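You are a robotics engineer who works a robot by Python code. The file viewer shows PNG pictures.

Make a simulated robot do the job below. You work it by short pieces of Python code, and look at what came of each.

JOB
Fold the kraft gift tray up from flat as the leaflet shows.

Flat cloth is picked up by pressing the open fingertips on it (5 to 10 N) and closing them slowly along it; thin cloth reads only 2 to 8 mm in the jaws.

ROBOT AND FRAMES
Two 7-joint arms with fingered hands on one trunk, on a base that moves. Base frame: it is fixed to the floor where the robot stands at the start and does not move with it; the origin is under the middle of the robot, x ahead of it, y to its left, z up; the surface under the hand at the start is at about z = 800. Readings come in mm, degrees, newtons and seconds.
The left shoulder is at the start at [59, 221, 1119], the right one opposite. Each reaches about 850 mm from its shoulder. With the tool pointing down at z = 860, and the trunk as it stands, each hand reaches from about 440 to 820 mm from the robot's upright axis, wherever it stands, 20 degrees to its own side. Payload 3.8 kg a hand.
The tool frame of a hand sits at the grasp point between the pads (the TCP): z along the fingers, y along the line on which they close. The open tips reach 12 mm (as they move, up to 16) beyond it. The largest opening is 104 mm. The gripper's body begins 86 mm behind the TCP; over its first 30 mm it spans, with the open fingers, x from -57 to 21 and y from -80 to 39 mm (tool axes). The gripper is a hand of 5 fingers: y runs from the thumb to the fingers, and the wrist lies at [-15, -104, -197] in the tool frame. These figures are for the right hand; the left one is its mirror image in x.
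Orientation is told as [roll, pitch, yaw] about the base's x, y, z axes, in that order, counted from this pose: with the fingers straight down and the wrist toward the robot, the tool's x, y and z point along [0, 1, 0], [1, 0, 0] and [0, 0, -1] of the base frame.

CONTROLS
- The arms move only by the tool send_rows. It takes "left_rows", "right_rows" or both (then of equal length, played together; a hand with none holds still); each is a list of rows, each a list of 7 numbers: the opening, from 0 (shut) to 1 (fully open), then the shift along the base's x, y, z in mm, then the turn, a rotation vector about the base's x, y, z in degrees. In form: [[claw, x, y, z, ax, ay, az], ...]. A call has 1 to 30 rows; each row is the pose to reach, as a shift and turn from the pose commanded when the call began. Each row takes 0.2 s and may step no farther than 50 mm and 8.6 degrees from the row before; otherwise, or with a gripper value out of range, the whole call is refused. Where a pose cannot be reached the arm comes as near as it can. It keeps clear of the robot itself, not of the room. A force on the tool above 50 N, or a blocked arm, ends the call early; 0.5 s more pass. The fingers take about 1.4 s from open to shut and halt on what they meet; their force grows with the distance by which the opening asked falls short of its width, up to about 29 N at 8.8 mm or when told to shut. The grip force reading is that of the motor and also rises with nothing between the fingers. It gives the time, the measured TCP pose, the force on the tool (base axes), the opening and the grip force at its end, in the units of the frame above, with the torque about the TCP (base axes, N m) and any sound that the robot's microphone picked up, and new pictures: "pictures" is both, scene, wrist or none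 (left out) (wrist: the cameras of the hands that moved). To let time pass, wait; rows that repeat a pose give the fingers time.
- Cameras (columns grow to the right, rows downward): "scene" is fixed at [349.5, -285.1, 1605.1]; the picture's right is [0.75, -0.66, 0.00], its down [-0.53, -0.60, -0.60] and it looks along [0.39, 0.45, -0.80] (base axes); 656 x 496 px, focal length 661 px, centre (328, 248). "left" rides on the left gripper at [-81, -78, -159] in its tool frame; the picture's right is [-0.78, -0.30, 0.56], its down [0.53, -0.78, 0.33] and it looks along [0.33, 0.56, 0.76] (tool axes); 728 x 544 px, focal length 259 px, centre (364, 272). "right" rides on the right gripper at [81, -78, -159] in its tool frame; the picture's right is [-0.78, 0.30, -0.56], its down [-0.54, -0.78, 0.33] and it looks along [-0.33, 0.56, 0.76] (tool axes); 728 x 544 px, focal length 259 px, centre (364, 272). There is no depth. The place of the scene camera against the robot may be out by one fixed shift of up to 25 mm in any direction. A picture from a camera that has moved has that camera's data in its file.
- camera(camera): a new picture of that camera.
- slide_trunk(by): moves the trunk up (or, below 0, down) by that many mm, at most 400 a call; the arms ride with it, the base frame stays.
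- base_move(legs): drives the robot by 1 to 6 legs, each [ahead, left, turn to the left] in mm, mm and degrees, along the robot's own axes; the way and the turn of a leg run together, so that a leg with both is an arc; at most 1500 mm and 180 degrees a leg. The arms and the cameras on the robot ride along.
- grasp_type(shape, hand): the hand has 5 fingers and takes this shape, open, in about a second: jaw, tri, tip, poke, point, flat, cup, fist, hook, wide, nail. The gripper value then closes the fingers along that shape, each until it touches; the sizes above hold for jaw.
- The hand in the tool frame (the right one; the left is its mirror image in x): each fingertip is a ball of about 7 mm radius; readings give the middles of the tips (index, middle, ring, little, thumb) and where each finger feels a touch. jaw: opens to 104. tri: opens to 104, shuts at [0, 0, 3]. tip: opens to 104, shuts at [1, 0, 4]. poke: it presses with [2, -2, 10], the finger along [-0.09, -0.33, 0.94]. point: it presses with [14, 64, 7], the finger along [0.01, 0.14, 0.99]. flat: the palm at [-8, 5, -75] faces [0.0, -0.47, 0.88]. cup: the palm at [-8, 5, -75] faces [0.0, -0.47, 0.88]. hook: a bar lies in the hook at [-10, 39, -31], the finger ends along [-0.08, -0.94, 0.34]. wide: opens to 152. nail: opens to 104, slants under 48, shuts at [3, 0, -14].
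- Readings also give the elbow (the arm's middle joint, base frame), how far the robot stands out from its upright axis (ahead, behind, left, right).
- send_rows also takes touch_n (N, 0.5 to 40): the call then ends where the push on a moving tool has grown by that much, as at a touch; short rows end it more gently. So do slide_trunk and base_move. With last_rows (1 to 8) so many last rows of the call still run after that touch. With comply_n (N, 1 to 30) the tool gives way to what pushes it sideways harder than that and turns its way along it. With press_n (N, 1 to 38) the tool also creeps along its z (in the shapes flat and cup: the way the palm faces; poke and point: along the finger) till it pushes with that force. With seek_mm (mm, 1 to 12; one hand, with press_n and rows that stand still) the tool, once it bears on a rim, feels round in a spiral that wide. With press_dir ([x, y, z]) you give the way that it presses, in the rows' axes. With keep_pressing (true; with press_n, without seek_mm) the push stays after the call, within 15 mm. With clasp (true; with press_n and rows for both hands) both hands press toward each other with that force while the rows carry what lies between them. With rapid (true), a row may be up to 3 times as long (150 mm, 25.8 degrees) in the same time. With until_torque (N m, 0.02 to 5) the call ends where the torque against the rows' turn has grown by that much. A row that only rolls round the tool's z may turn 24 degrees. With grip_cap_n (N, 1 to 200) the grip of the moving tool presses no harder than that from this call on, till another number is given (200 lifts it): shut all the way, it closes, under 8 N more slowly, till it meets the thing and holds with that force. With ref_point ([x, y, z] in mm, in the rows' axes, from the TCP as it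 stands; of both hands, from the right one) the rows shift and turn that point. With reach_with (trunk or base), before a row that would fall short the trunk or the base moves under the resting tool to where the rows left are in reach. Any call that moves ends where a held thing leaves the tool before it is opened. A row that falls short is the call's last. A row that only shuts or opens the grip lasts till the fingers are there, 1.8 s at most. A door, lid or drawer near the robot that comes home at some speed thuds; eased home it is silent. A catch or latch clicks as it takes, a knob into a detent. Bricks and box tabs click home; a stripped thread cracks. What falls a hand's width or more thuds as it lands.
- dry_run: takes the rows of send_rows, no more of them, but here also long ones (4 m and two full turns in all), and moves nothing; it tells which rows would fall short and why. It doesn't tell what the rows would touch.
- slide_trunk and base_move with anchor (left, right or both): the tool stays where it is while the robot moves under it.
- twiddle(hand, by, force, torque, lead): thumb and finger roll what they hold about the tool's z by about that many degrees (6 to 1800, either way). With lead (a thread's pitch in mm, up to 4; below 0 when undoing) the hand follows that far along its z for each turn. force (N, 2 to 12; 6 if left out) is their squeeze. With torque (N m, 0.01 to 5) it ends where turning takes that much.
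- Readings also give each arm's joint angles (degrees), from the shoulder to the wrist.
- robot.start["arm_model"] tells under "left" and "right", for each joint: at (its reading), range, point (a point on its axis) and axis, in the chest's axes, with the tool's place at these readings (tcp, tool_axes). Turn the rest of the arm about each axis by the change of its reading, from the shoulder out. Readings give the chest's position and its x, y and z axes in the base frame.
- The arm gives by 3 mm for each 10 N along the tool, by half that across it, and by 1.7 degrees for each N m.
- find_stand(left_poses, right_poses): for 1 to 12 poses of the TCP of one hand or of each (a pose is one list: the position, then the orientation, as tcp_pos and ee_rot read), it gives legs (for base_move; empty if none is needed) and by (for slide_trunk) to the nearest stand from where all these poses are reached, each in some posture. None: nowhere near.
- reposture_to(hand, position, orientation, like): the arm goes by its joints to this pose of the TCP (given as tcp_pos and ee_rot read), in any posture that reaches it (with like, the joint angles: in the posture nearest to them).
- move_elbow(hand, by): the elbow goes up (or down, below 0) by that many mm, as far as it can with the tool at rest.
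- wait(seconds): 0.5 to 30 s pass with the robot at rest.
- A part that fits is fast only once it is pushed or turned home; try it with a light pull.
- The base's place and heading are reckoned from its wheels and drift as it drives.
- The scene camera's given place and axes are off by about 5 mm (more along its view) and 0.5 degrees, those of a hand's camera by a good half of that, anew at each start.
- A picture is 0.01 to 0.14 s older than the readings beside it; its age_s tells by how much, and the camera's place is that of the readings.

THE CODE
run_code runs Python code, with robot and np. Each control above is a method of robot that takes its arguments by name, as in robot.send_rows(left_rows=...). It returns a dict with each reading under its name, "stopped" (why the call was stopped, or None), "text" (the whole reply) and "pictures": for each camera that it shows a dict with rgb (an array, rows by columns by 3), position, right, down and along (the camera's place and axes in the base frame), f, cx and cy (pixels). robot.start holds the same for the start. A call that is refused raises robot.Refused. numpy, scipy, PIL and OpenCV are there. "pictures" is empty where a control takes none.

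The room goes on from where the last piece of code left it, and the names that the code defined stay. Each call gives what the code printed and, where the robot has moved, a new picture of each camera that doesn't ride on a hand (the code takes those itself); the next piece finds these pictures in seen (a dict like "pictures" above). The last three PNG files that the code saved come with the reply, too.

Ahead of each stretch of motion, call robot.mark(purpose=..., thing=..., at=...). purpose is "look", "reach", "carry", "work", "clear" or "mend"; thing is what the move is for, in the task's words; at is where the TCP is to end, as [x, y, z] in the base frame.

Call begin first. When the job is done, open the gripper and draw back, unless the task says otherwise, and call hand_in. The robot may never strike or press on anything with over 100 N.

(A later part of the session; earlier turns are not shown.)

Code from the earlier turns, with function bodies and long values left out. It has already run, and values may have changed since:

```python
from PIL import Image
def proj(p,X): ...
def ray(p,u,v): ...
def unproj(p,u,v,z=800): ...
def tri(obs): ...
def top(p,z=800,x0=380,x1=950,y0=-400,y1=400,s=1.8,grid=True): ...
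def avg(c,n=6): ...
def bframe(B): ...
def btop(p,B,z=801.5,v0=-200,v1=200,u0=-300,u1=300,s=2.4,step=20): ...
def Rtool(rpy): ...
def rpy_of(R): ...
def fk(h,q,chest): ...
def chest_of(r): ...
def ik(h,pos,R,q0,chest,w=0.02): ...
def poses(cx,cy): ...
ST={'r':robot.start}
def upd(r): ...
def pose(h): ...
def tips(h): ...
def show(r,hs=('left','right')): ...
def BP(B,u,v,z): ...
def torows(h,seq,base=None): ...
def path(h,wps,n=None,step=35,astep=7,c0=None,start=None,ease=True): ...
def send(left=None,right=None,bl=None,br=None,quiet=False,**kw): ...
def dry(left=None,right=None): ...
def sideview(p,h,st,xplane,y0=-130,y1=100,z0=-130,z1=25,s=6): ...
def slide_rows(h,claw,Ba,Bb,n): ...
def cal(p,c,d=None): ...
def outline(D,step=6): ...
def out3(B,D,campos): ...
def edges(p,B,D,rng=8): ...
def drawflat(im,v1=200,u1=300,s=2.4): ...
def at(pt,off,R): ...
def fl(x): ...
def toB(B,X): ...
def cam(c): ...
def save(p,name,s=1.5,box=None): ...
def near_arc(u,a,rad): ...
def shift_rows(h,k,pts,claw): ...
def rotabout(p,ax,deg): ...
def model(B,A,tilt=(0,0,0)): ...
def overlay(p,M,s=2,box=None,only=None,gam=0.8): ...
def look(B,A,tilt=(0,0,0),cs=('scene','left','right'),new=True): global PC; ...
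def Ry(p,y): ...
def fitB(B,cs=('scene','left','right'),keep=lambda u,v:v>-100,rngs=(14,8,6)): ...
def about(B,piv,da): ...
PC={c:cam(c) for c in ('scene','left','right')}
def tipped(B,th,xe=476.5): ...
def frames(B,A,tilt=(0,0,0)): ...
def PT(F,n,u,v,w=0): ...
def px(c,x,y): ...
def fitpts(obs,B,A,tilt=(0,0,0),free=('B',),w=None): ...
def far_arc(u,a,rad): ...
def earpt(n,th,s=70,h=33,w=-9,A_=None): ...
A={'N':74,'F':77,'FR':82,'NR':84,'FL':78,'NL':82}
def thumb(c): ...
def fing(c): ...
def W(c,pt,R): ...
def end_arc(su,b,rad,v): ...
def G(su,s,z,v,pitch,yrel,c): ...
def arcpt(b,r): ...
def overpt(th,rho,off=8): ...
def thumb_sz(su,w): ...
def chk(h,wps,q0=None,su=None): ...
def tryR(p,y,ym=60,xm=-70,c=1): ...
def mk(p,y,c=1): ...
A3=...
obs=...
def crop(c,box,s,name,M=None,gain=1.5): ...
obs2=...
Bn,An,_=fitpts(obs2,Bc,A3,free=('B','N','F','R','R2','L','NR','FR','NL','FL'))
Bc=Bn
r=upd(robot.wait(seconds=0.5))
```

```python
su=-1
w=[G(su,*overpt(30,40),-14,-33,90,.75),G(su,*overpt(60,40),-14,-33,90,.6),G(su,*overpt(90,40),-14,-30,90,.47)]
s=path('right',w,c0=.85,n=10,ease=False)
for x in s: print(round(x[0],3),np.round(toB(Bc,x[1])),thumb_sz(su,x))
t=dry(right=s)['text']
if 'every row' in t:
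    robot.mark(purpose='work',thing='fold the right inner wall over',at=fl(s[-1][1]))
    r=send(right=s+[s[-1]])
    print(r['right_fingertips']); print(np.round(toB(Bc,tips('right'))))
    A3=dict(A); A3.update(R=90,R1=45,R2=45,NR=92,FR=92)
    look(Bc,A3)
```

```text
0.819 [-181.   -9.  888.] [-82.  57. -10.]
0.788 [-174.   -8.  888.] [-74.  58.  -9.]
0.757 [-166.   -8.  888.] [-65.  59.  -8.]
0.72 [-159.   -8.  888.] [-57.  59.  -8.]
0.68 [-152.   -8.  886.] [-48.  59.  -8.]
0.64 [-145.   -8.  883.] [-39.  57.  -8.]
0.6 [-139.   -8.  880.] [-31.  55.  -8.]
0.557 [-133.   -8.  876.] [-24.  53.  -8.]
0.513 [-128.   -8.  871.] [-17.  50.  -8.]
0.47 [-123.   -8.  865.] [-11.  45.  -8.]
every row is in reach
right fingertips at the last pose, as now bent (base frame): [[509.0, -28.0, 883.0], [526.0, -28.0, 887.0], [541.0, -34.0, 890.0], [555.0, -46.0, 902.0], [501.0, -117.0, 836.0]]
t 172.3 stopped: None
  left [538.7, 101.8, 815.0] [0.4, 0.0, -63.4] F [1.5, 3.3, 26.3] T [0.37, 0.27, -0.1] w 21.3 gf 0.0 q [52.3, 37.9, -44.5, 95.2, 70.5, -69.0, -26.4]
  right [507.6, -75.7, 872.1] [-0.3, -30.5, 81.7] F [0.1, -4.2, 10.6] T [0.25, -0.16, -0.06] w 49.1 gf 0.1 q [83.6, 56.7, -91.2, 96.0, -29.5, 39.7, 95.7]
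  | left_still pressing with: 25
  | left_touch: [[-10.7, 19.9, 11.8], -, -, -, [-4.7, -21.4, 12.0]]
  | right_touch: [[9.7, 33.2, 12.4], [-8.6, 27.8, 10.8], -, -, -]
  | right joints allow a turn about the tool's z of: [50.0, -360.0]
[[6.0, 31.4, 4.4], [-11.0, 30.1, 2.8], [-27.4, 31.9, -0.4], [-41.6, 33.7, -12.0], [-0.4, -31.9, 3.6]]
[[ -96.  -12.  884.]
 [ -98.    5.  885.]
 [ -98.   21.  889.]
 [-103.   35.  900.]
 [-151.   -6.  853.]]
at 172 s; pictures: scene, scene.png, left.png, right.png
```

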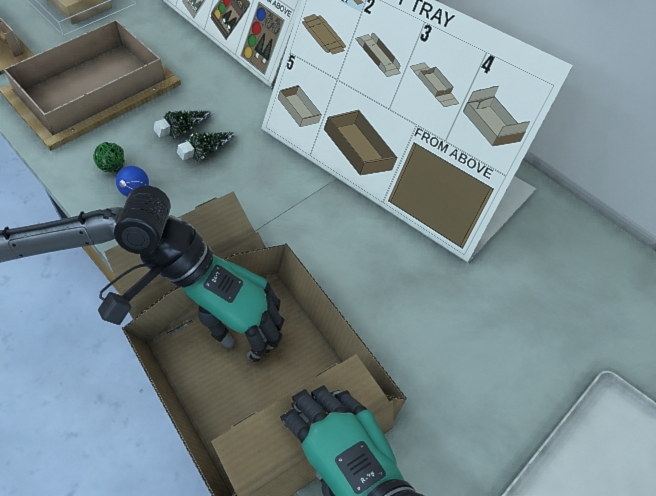

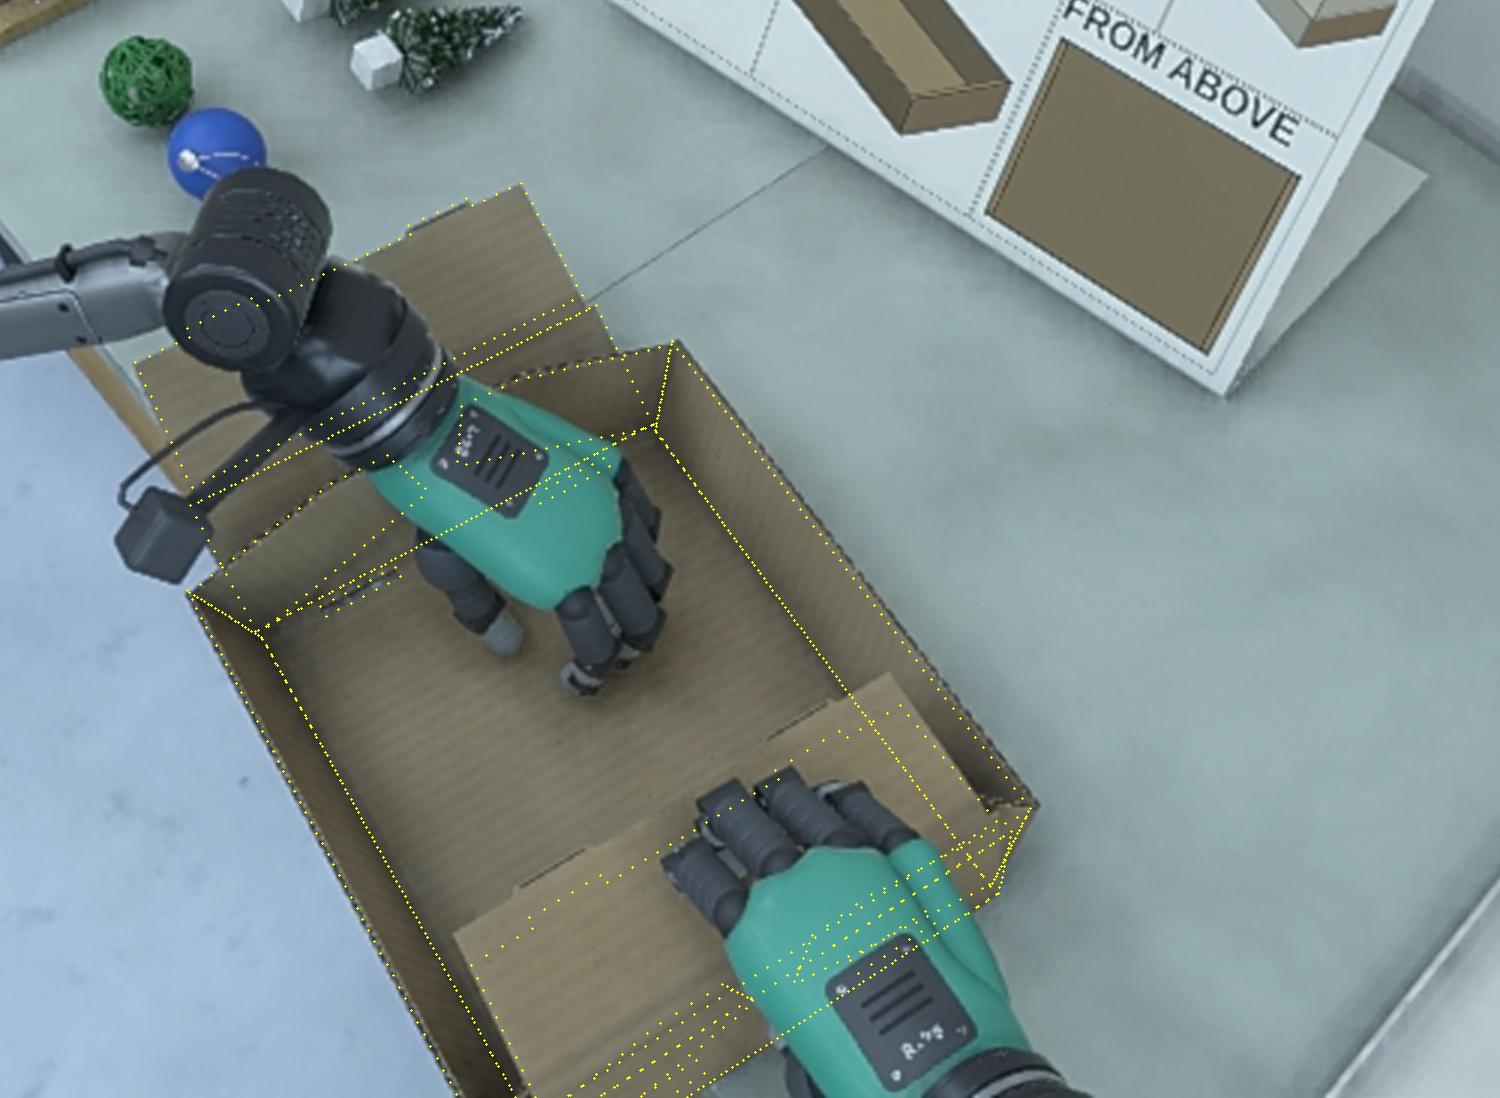

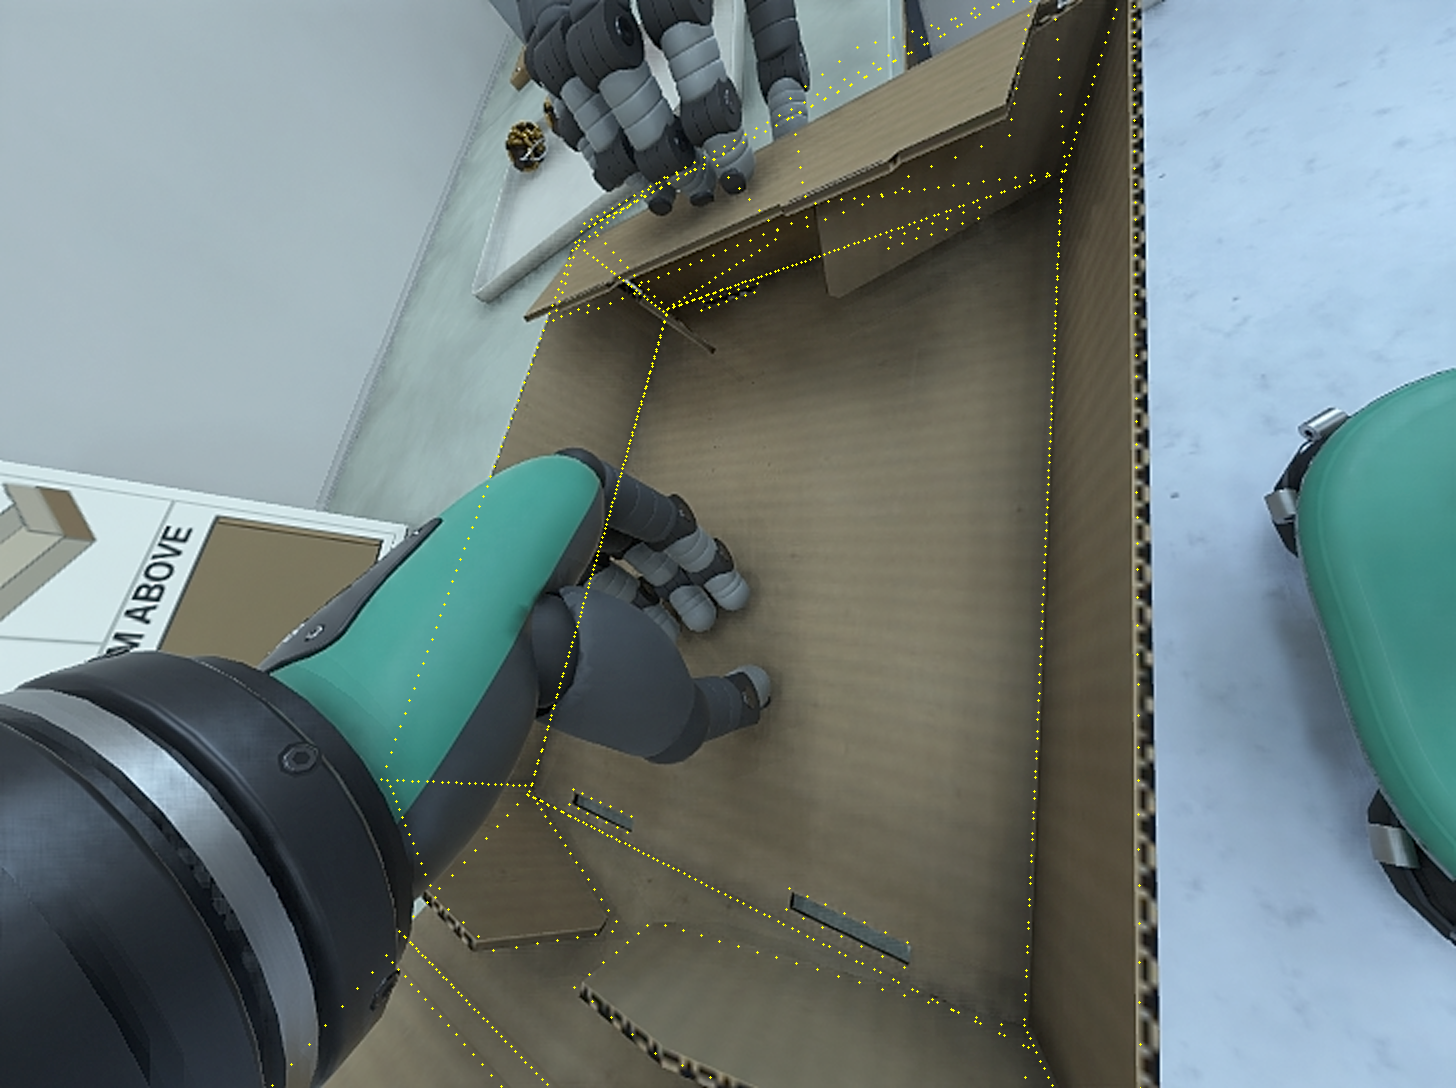

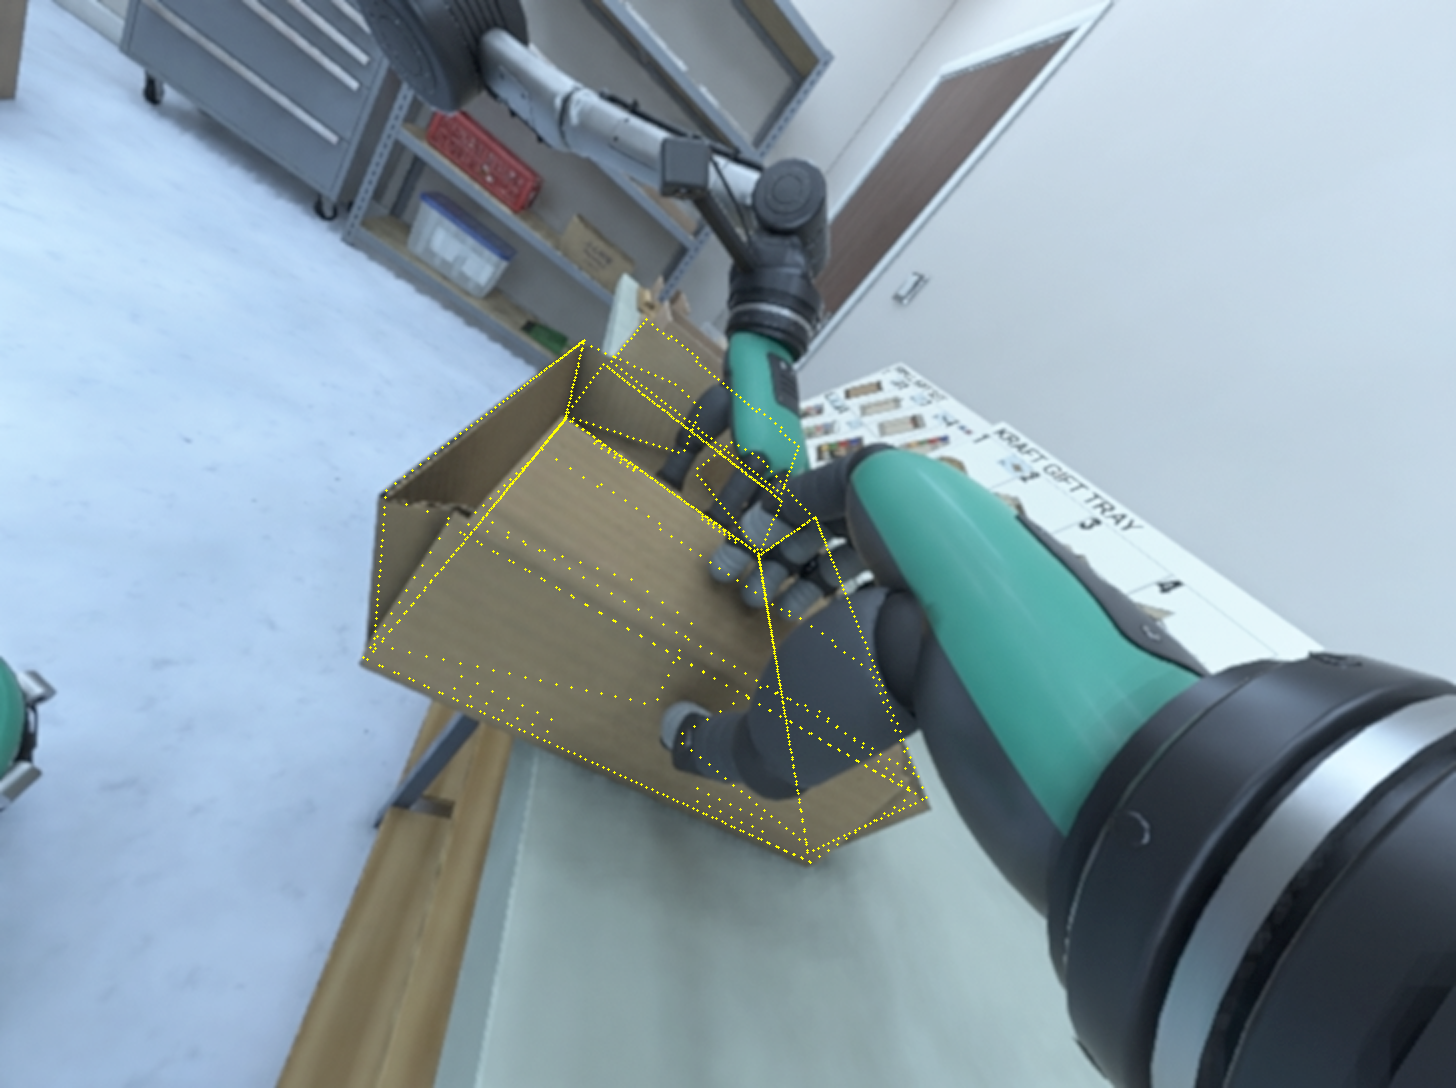

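```python
obs=[('scene','F',-135,164.2,1038,803),('scene','F',135,164.2,676,342),('scene','N',135,-164.2,187,591),('scene','R2',-269,95.4,890,674),('scene','R2',-269,-95.4,454,934),
('left','R2',-269,95.4,526,319),('left','R2',-269,-95.4,1005,117),('left','FR',-230,106,713,351),('left','NR',-230,-106,833,297),
('right','N',-135,-164.2,381,495),('right','N',135,-164.2,583,341),('right','R',-139,-102.5,361,662),('right','R',-202,-102.5,449,513),('right','R',-139,102.5,810,863),('right','F',-135,164.2,929,806),
('left','floor',132,-36,791,903),('left','floor',132,-73,908,956),('scene','L2',269,95.4,520,184)]
A4=dict(A3); A4.update(FR=120,NR=115,R1=35)
Bn,An,Tn=fitpts(obs,Bc,A4,free=('B','N','F','R','R2','L','NR','FR'))
F=frames(Bn,An)
for n,sv in(('NR',-1),('FR',1)):
    print(n,[np.round(toB(Bn,PT(F,n,-u,sv*v))+[139,0,-802]).tolist() for u,v in[(135,162.1),(208,157),(232.2,146.3),(230,106)]])
print('R2',[np.round(toB(Bn,PT(F,'R2',-u,0))+[139,0,-802]).tolist() for u in (209,269,273)], np.round(toB(Bn,PT(F,'R',-202,0))+[139,0,-802]))
look(Bn,An,new=False,cs=('left','right'))
crop('left',(220,0,600,200),4,'b.png')
```

```text
B [531.5  46.9  -8.2] A {'N': 72.6, 'F': 74.8, 'FR': 130.4, 'NR': 125.3, 'FL': 79.0, 'NL': 86.0, 'L': 41.1, 'R': 99.7, 'R1': 35.0, 'R2': 33.5} tilt [0 0 0] rms 0.66 max 2.2
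NR [[4.0, -120.0, 58.0], [46.0, -61.0, 71.0], [60.0, -39.0, 66.0], [59.0, -29.0, 27.0]]
FR [[4.0, 117.0, 58.0], [51.0, 62.0, 68.0], [67.0, 42.0, 63.0], [66.0, 33.0, 23.0]]
R2 [[16.0, 0.0, 67.0], [74.0, 0.0, 79.0], [78.0, -0.0, 80.0]] [11. -0. 62.]
at 172 s; pictures: left.png, right.png, b.png
```

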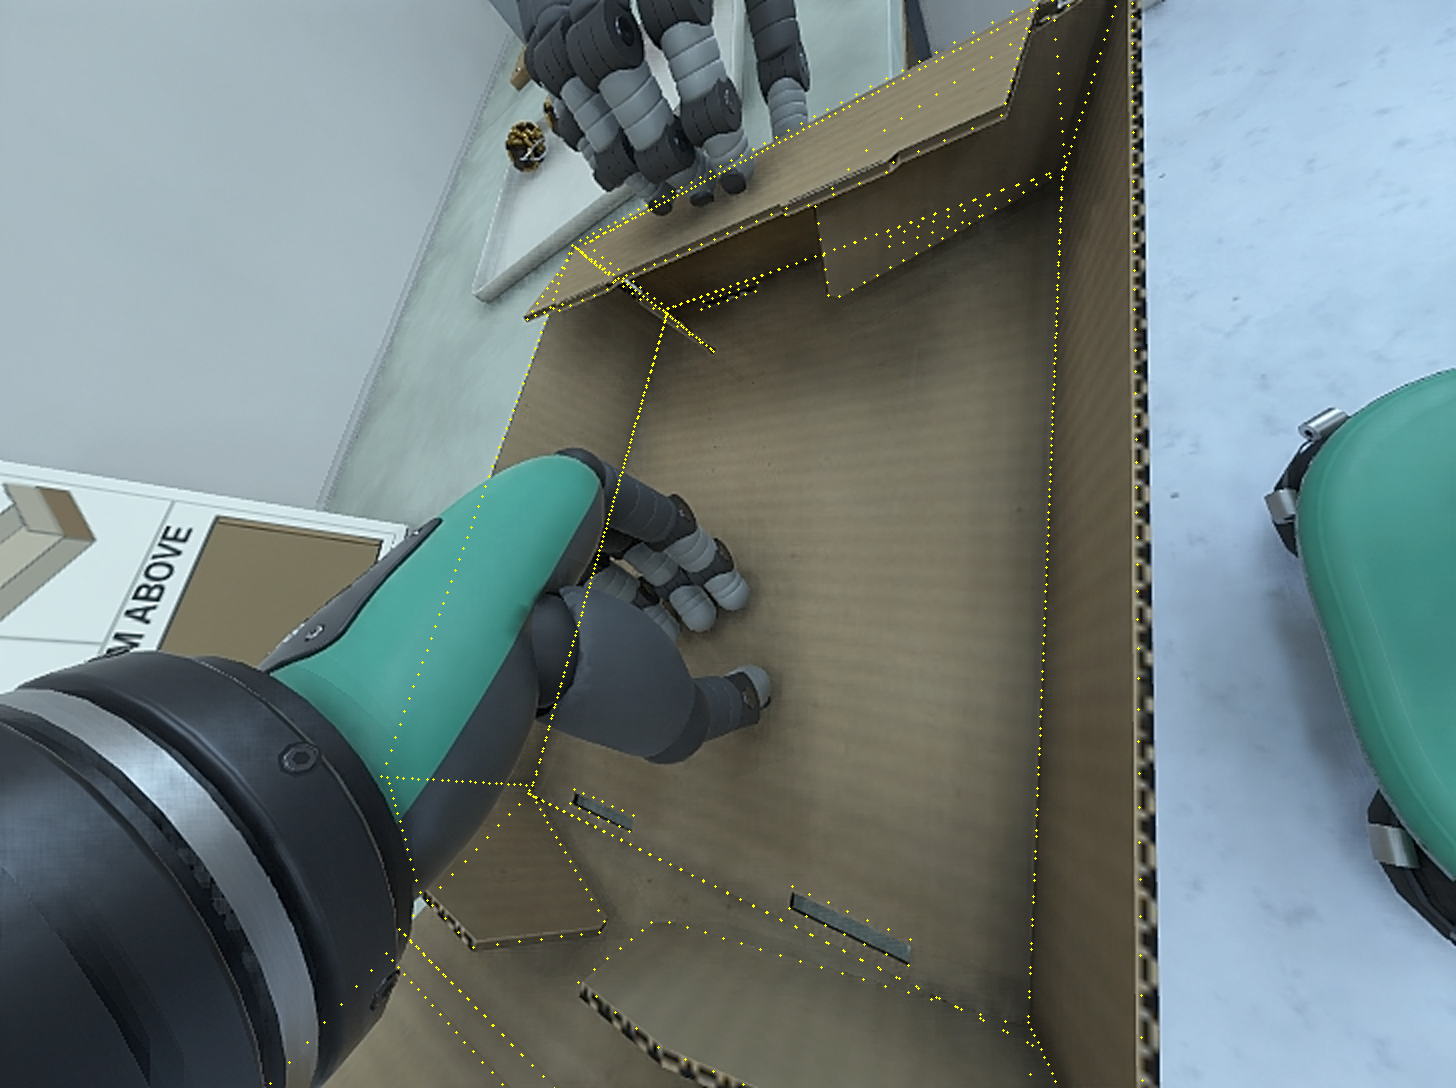

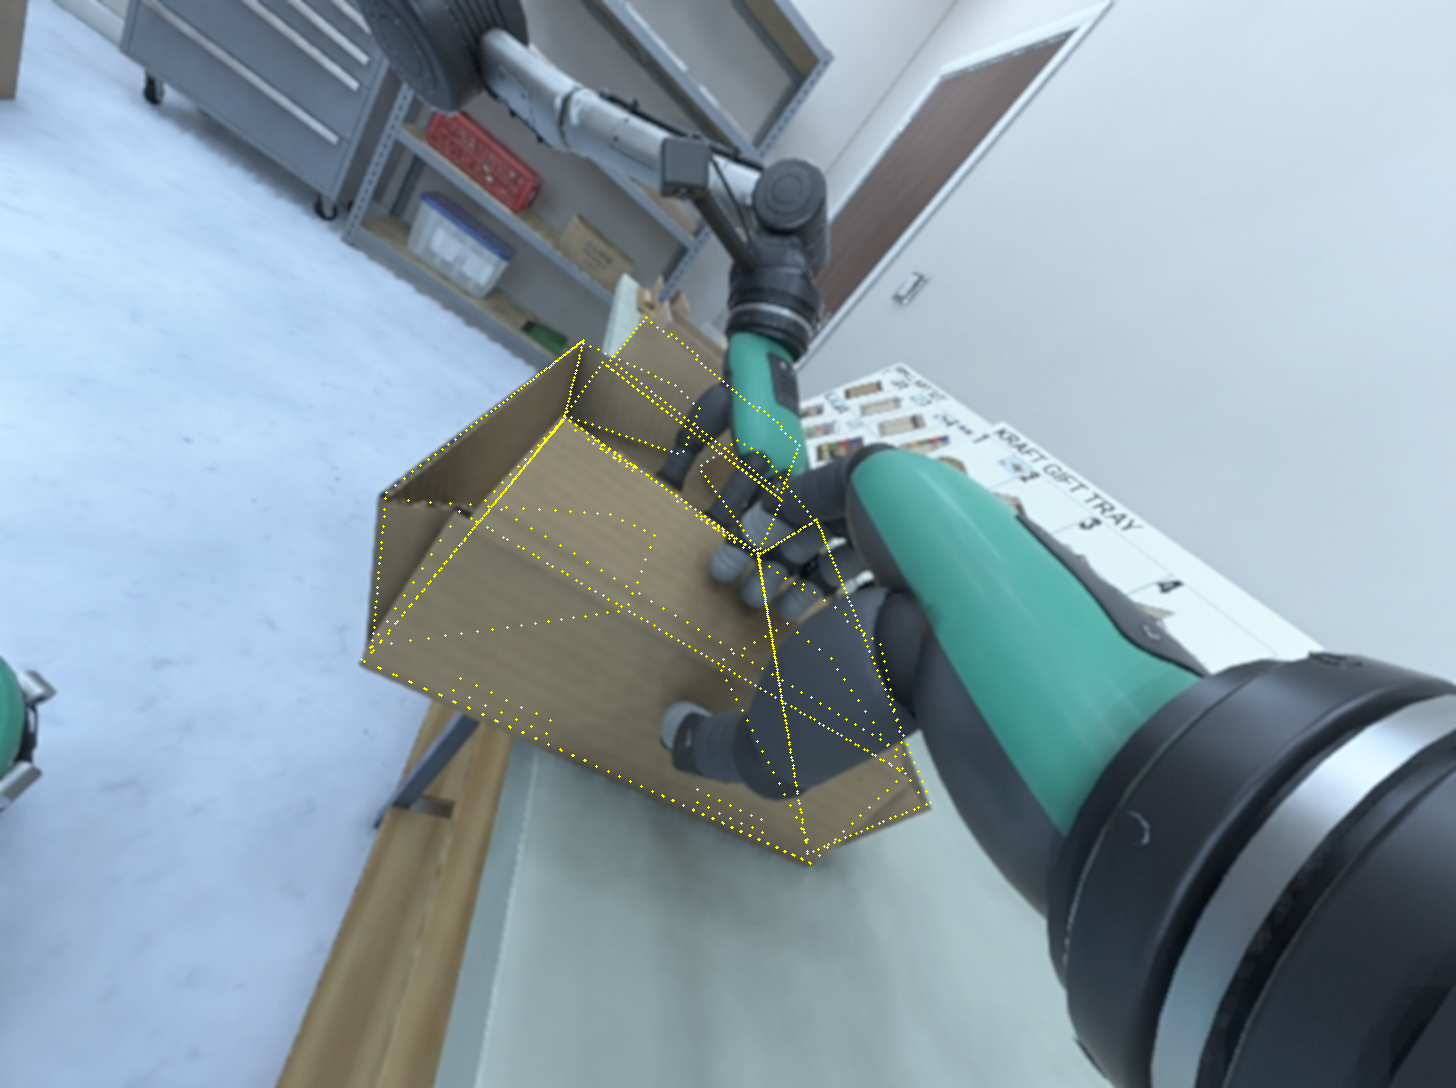

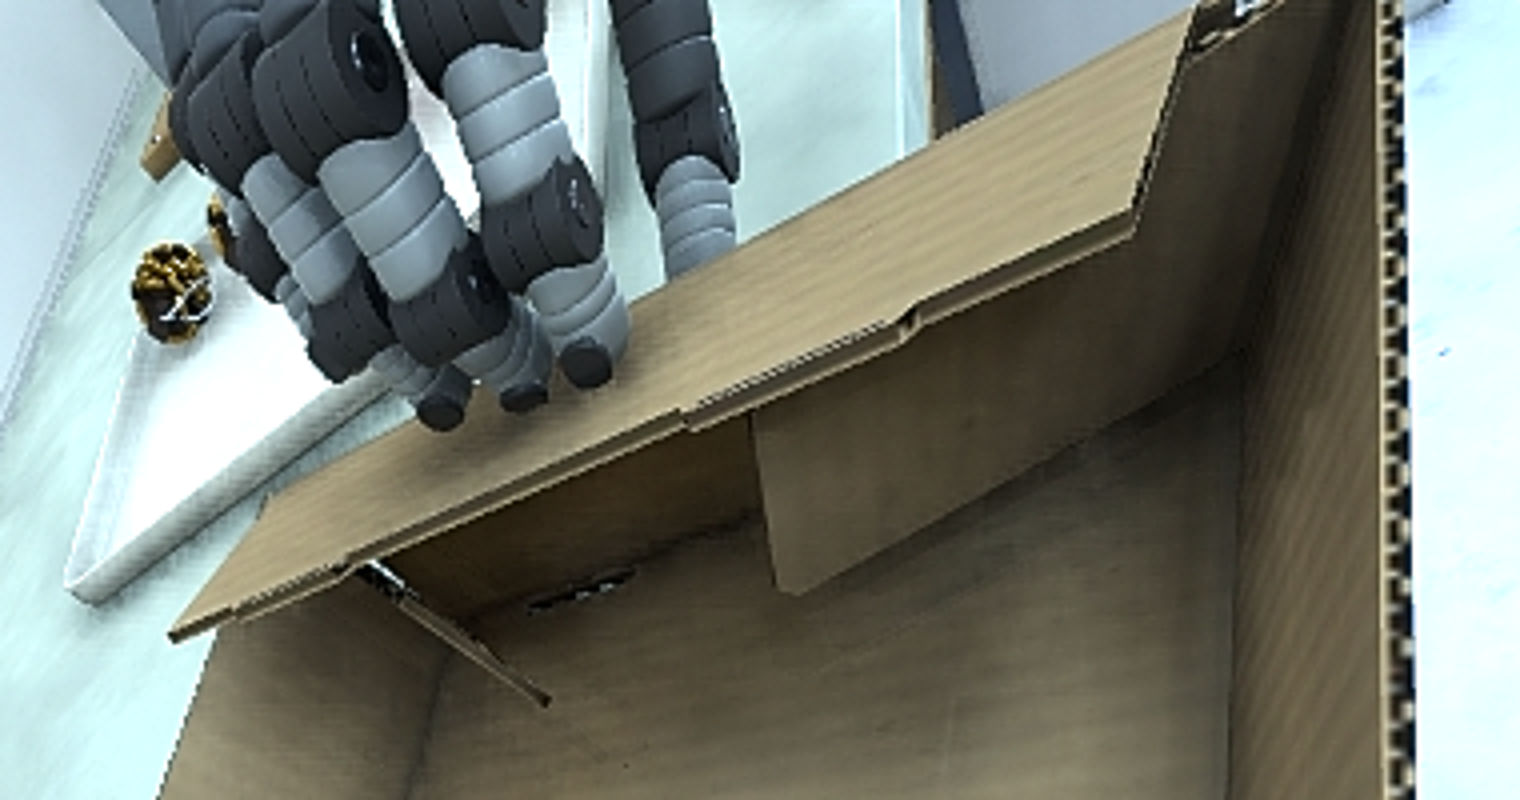

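```python
CM={'right':(s[-1][1],s[-1][2])}
Bc=Bn
w=[G(su,34,82,-13,-31,90,.47),G(su,24,88,-13,-32,90,.47)]
s=path('right',w,c0=.47,n=4,start=CM['right'])
robot.mark(purpose='mend',thing='right end wall: set it upright so the ears lie against it',at=fl(s[-1][1]))
r=send(right=s,br=CM['right']); CM['right']=(s[-1][1],s[-1][2])
print(r['right_fingertips']); print(np.round(toB(Bc,tips('right'))+[139,0,-802]))
A3=dict(An); A3.update(R=87,R1=32,R2=32,NR=100,FR=100)
look(Bc,A3)
```

```text
t 173.6 stopped: None
  left [538.9, 101.6, 815.6] [0.1, -0.1, -63.6] F [1.2, 1.7, 24.6] T [0.21, 0.23, -0.03] w 26.3 gf 9.6 q [52.2, 37.9, -44.5, 95.2, 70.5, -68.9, -26.3]
  right [505.6, -93.9, 878.6] [-0.2, -31.9, 81.8] F [-0.5, -1.7, 2.9] T [0.1, 0.01, 0.02] w 48.0 gf 0.2 q [82.5, 59.7, -89.4, 96.1, -27.3, 42.7, 93.2]
  | left_still pressing with: 25
  | left_touch: [[-10.1, 19.4, 12.1], [7.1, 16.6, 11.5], -, -, [-4.4, -21.6, 11.8]]
  | right_touch: [[10.3, 32.9, 12.0], -, -, -, -]
  | right joints allow a turn about the tool's z of: [50.0, -360.0]
[[5.3, 30.5, 3.0], [-10.1, 31.7, 3.9], [-27.4, 31.9, -0.4], [-41.6, 33.7, -12.0], [-0.4, -31.9, 3.6]]
[[ 23. -11.  90.]
 [ 25.   4.  90.]
 [ 23.  22.  94.]
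 [ 18.  36. 105.]
 [-29.  -5.  57.]]
at 174 s; pictures: scene, scene.png, left.png, right.png
```

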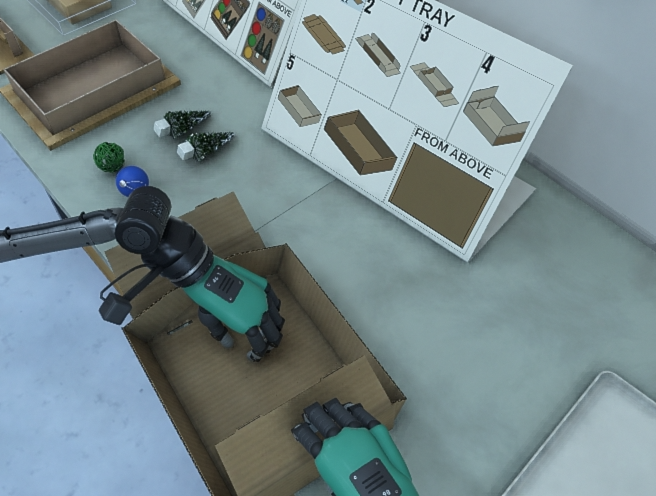

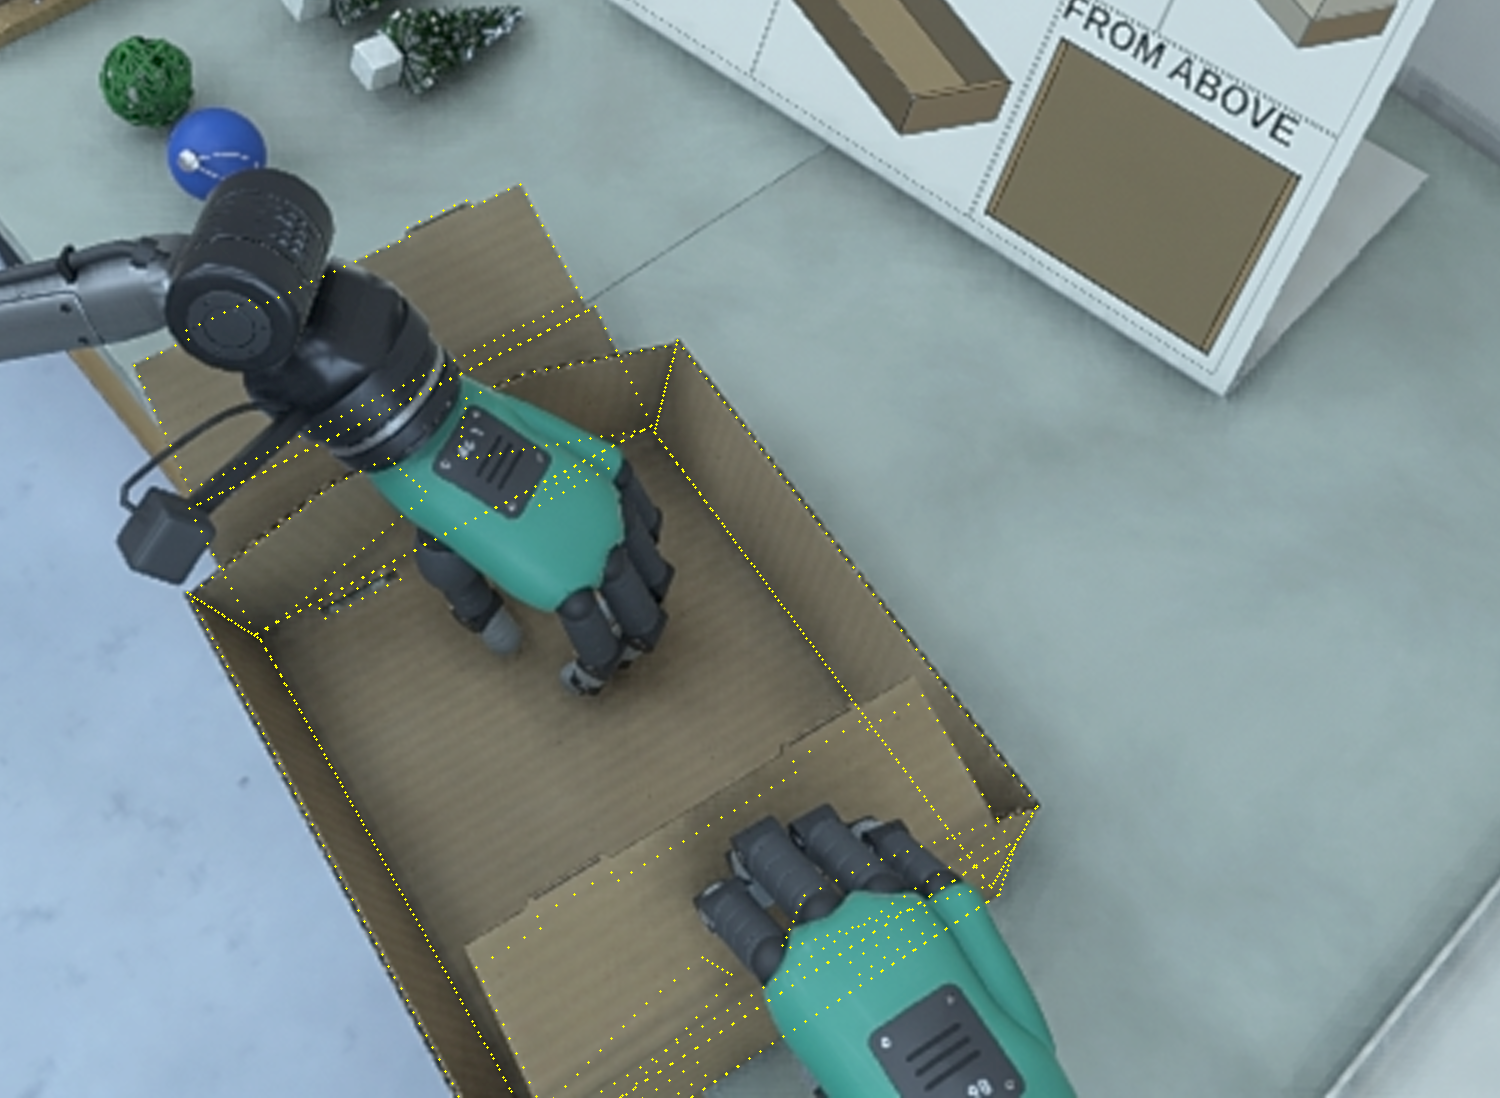

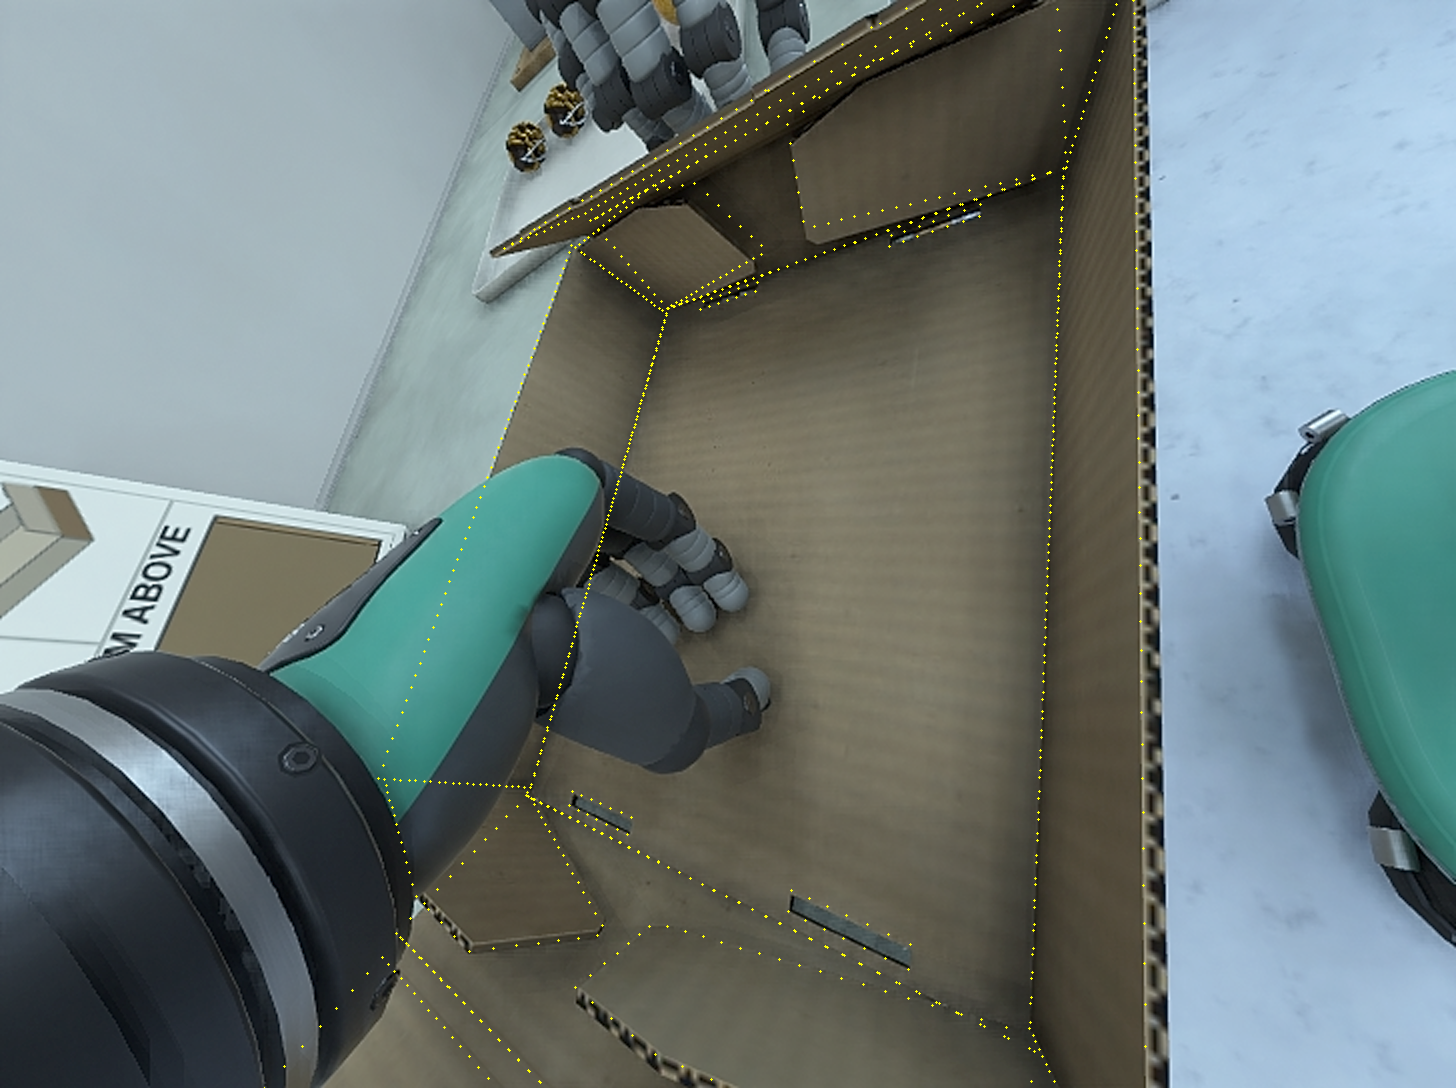

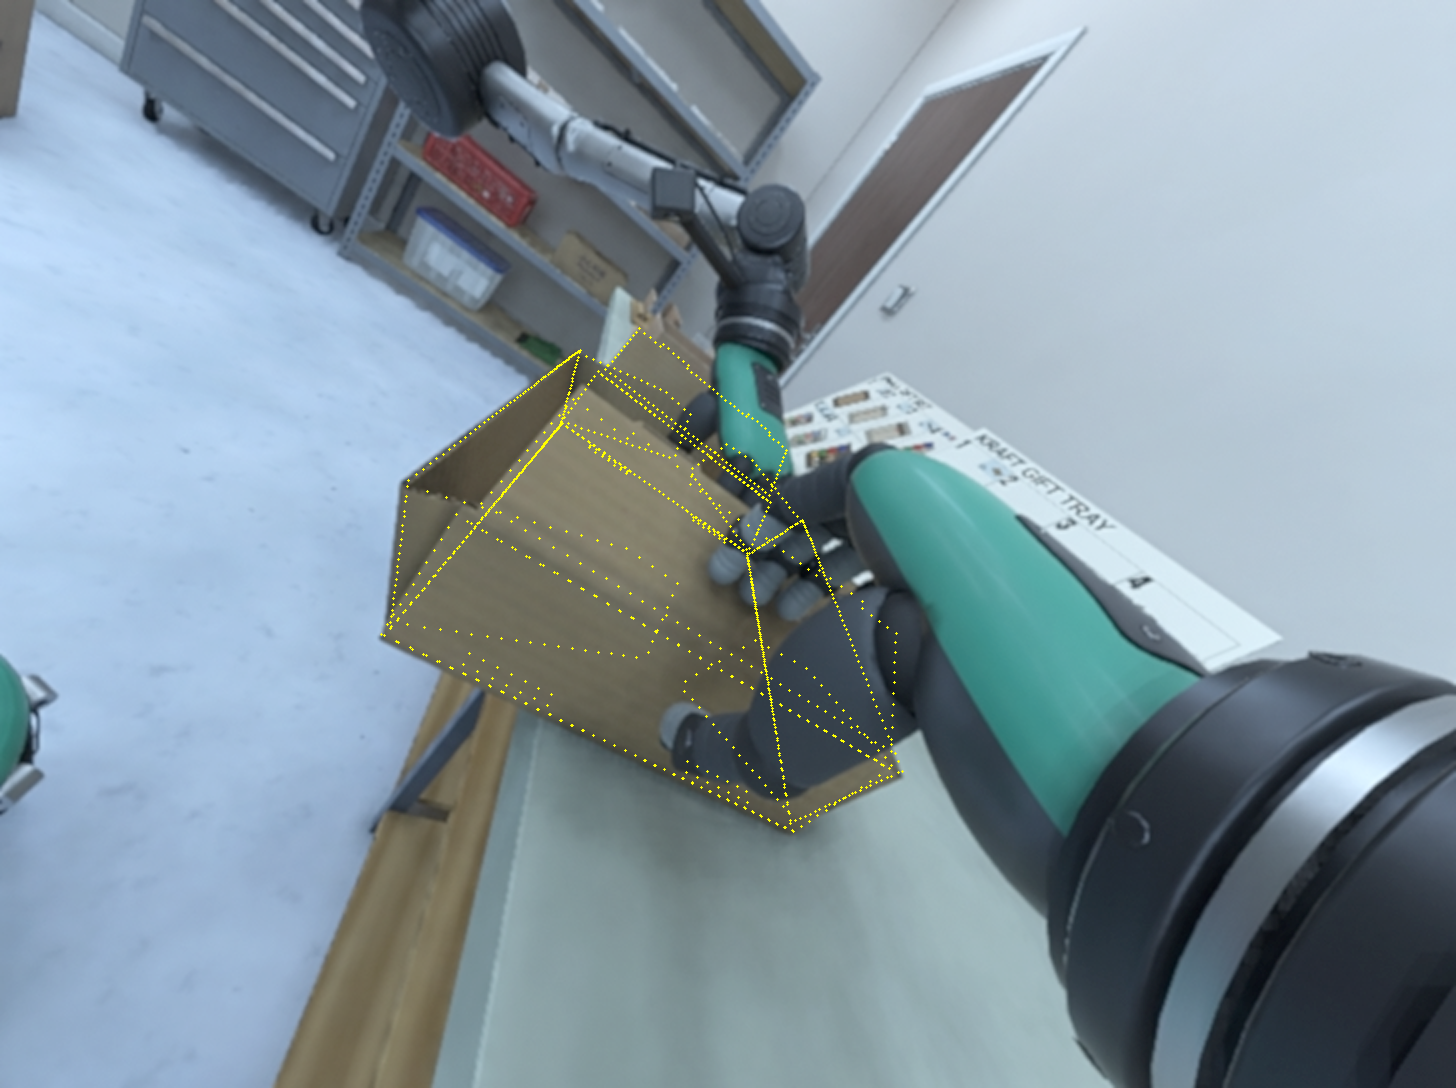

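```python
def rep(Bn,An,e='R'):
    F=frames(Bn,An); su=-1 if e=='R' else 1
    f=lambda X:np.round(toB(Bn,X)*[-su,1,1]+[139,0,-802]).tolist()
    for n,sv in(('N'+e,-1),('F'+e,1)):
        print(n,[f(PT(F,n,su*u,sv*v)) for u,v in[(135,162.1),(208,157),(232.2,146.3),(230,106)]])
    print('h1',f(PT(F,e,su*202,0)),'h2,tip',[f(PT(F,e+'2',su*u,0)) for u in (209,269)],'theta',round(An[e]-90+An[e+'1']+An[e+'2'],1))
obs=[('scene','F',-135,164.2,1038,806),('scene','F',135,164.2,677,342),('scene','N',135,-164.2,187,592),('scene','R2',-269,95.4,914,677),('scene','R2',-269,-95.4,465,945),
('left','R2',-269,95.4,491,254),('left','FR',-230,106,754,273),('left','NR',-230,-106,813,243),('left','NR',-232.2,-146.3,790,141),('left','NR',-208,-157,860,85),
('right','N',-135,-164.2,403,483),('right','N',135,-164.2,581,351),('right','R',-139,-102.5,381,637),('right','R',-202,-102.5,456,507),('right','R',-139,102.5,793,832),('right','F',-135,164.2,902,773),('right','R2',-269,-95.4,577,387),
('left','floor',132,-36,791,903),('left','floor',132,-73,908,958),('scene','L2',269,95.4,520,184)]
A4=dict(A3); A4.update(R1=28)
Bn,An,Tn=fitpts(obs,Bc,A4,free=('B','N','F','R','R2','L','NR','FR'))
rep(Bn,An)
```

```text
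B [531.4  46.4  -8.3] A {'N': 72.4, 'F': 75.0, 'FR': 107.2, 'NR': 107.0, 'FL': 79.0, 'NL': 86.0, 'L': 40.4, 'R': 95.1, 'R1': 28.0, 'R2': 23.9} tilt [0 0 0] rms 0.65 max 2.2
NR [[4.0, -120.0, 58.0], [25.0, -52.0, 74.0], [32.0, -26.0, 71.0], [32.0, -16.0, 32.0]]
FR [[4.0, 117.0, 59.0], [26.0, 49.0, 72.0], [33.0, 23.0, 67.0], [32.0, 15.0, 28.0]]
h1 [6.0, 0.0, 63.0] h2,tip [[9.0, 0.0, 69.0], [60.0, 0.0, 101.0]] theta 57.0
at 174 s; pictures: none, as the robot has not moved
```

```python
Bc=Bn
w=[G(su,27,99,-13,-32,90,.47),G(su,33,107,-13,-32,90,.47),G(su,39,93,-13,-31,90,.47),G(su,40,71,-13,-30,90,.47)]
s=path('right',w,c0=.47,n=9,start=CM['right'])
robot.mark(purpose='work',thing='fold the right inner wall over',at=fl(s[-1][1]))
r=send(right=s,br=CM['right']); CM['right']=(s[-1][1],s[-1][2])
print(r['right_fingertips']); print(np.round(toB(Bc,tips('right'))+[139,0,-802]))
A3=dict(An); A3.update(R=88,R1=45,R2=45,NR=98,FR=98,N=79,F=80)
look(Bc,A3)
```

```text
t 174.6 stopped: stopped in row 3 (left hand): the held thing left the tool; the commanded pose is now the measured one
  left [541.1, 97.9, 814.7] [0.1, -1.2, -63.3] F [1.9, -1.2, 24.0] T [-0.19, 0.04, 0.06] w 21.3 gf 0.0 q [51.7, 37.9, -44.1, 95.2, 70.9, -67.8, -26.6]
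  right [504.8, -96.8, 883.2] [-0.1, -31.8, 81.7] F [-0.3, -1.5, 1.3] T [0.12, 0.03, 0.05] w 49.7 gf 0.0 q [83.0, 60.1, -89.3, 96.7, -27.6, 42.8, 94.1]
  | left_still pressing with: 25
  | left_touch: [[-10.4, 16.4, 10.9], [7.8, 15.0, 10.8], -, -, [-4.3, -15.2, 11.0]]
  | right_touch: [[10.1, 32.9, 11.2], -, -, -, -]
  | right joints allow a turn about the tool's z of: [40.0, -320.0]
  | stopped in row 3 (left hand): the held thing left the tool; the commanded pose is now the measured one
[[6.8, 32.4, 3.7], [-10.4, 32.3, 4.1], [-27.4, 31.9, -0.4], [-41.6, 33.7, -12.0], [-0.4, -31.9, 3.6]]
[[ 23. -13.  95.]
 [ 23.   5.  95.]
 [ 20.  22.  98.]
 [ 16.  36. 109.]
 [-32.  -5.  61.]]
at 175 s; pictures: scene, scene.png, left.png, right.png
```

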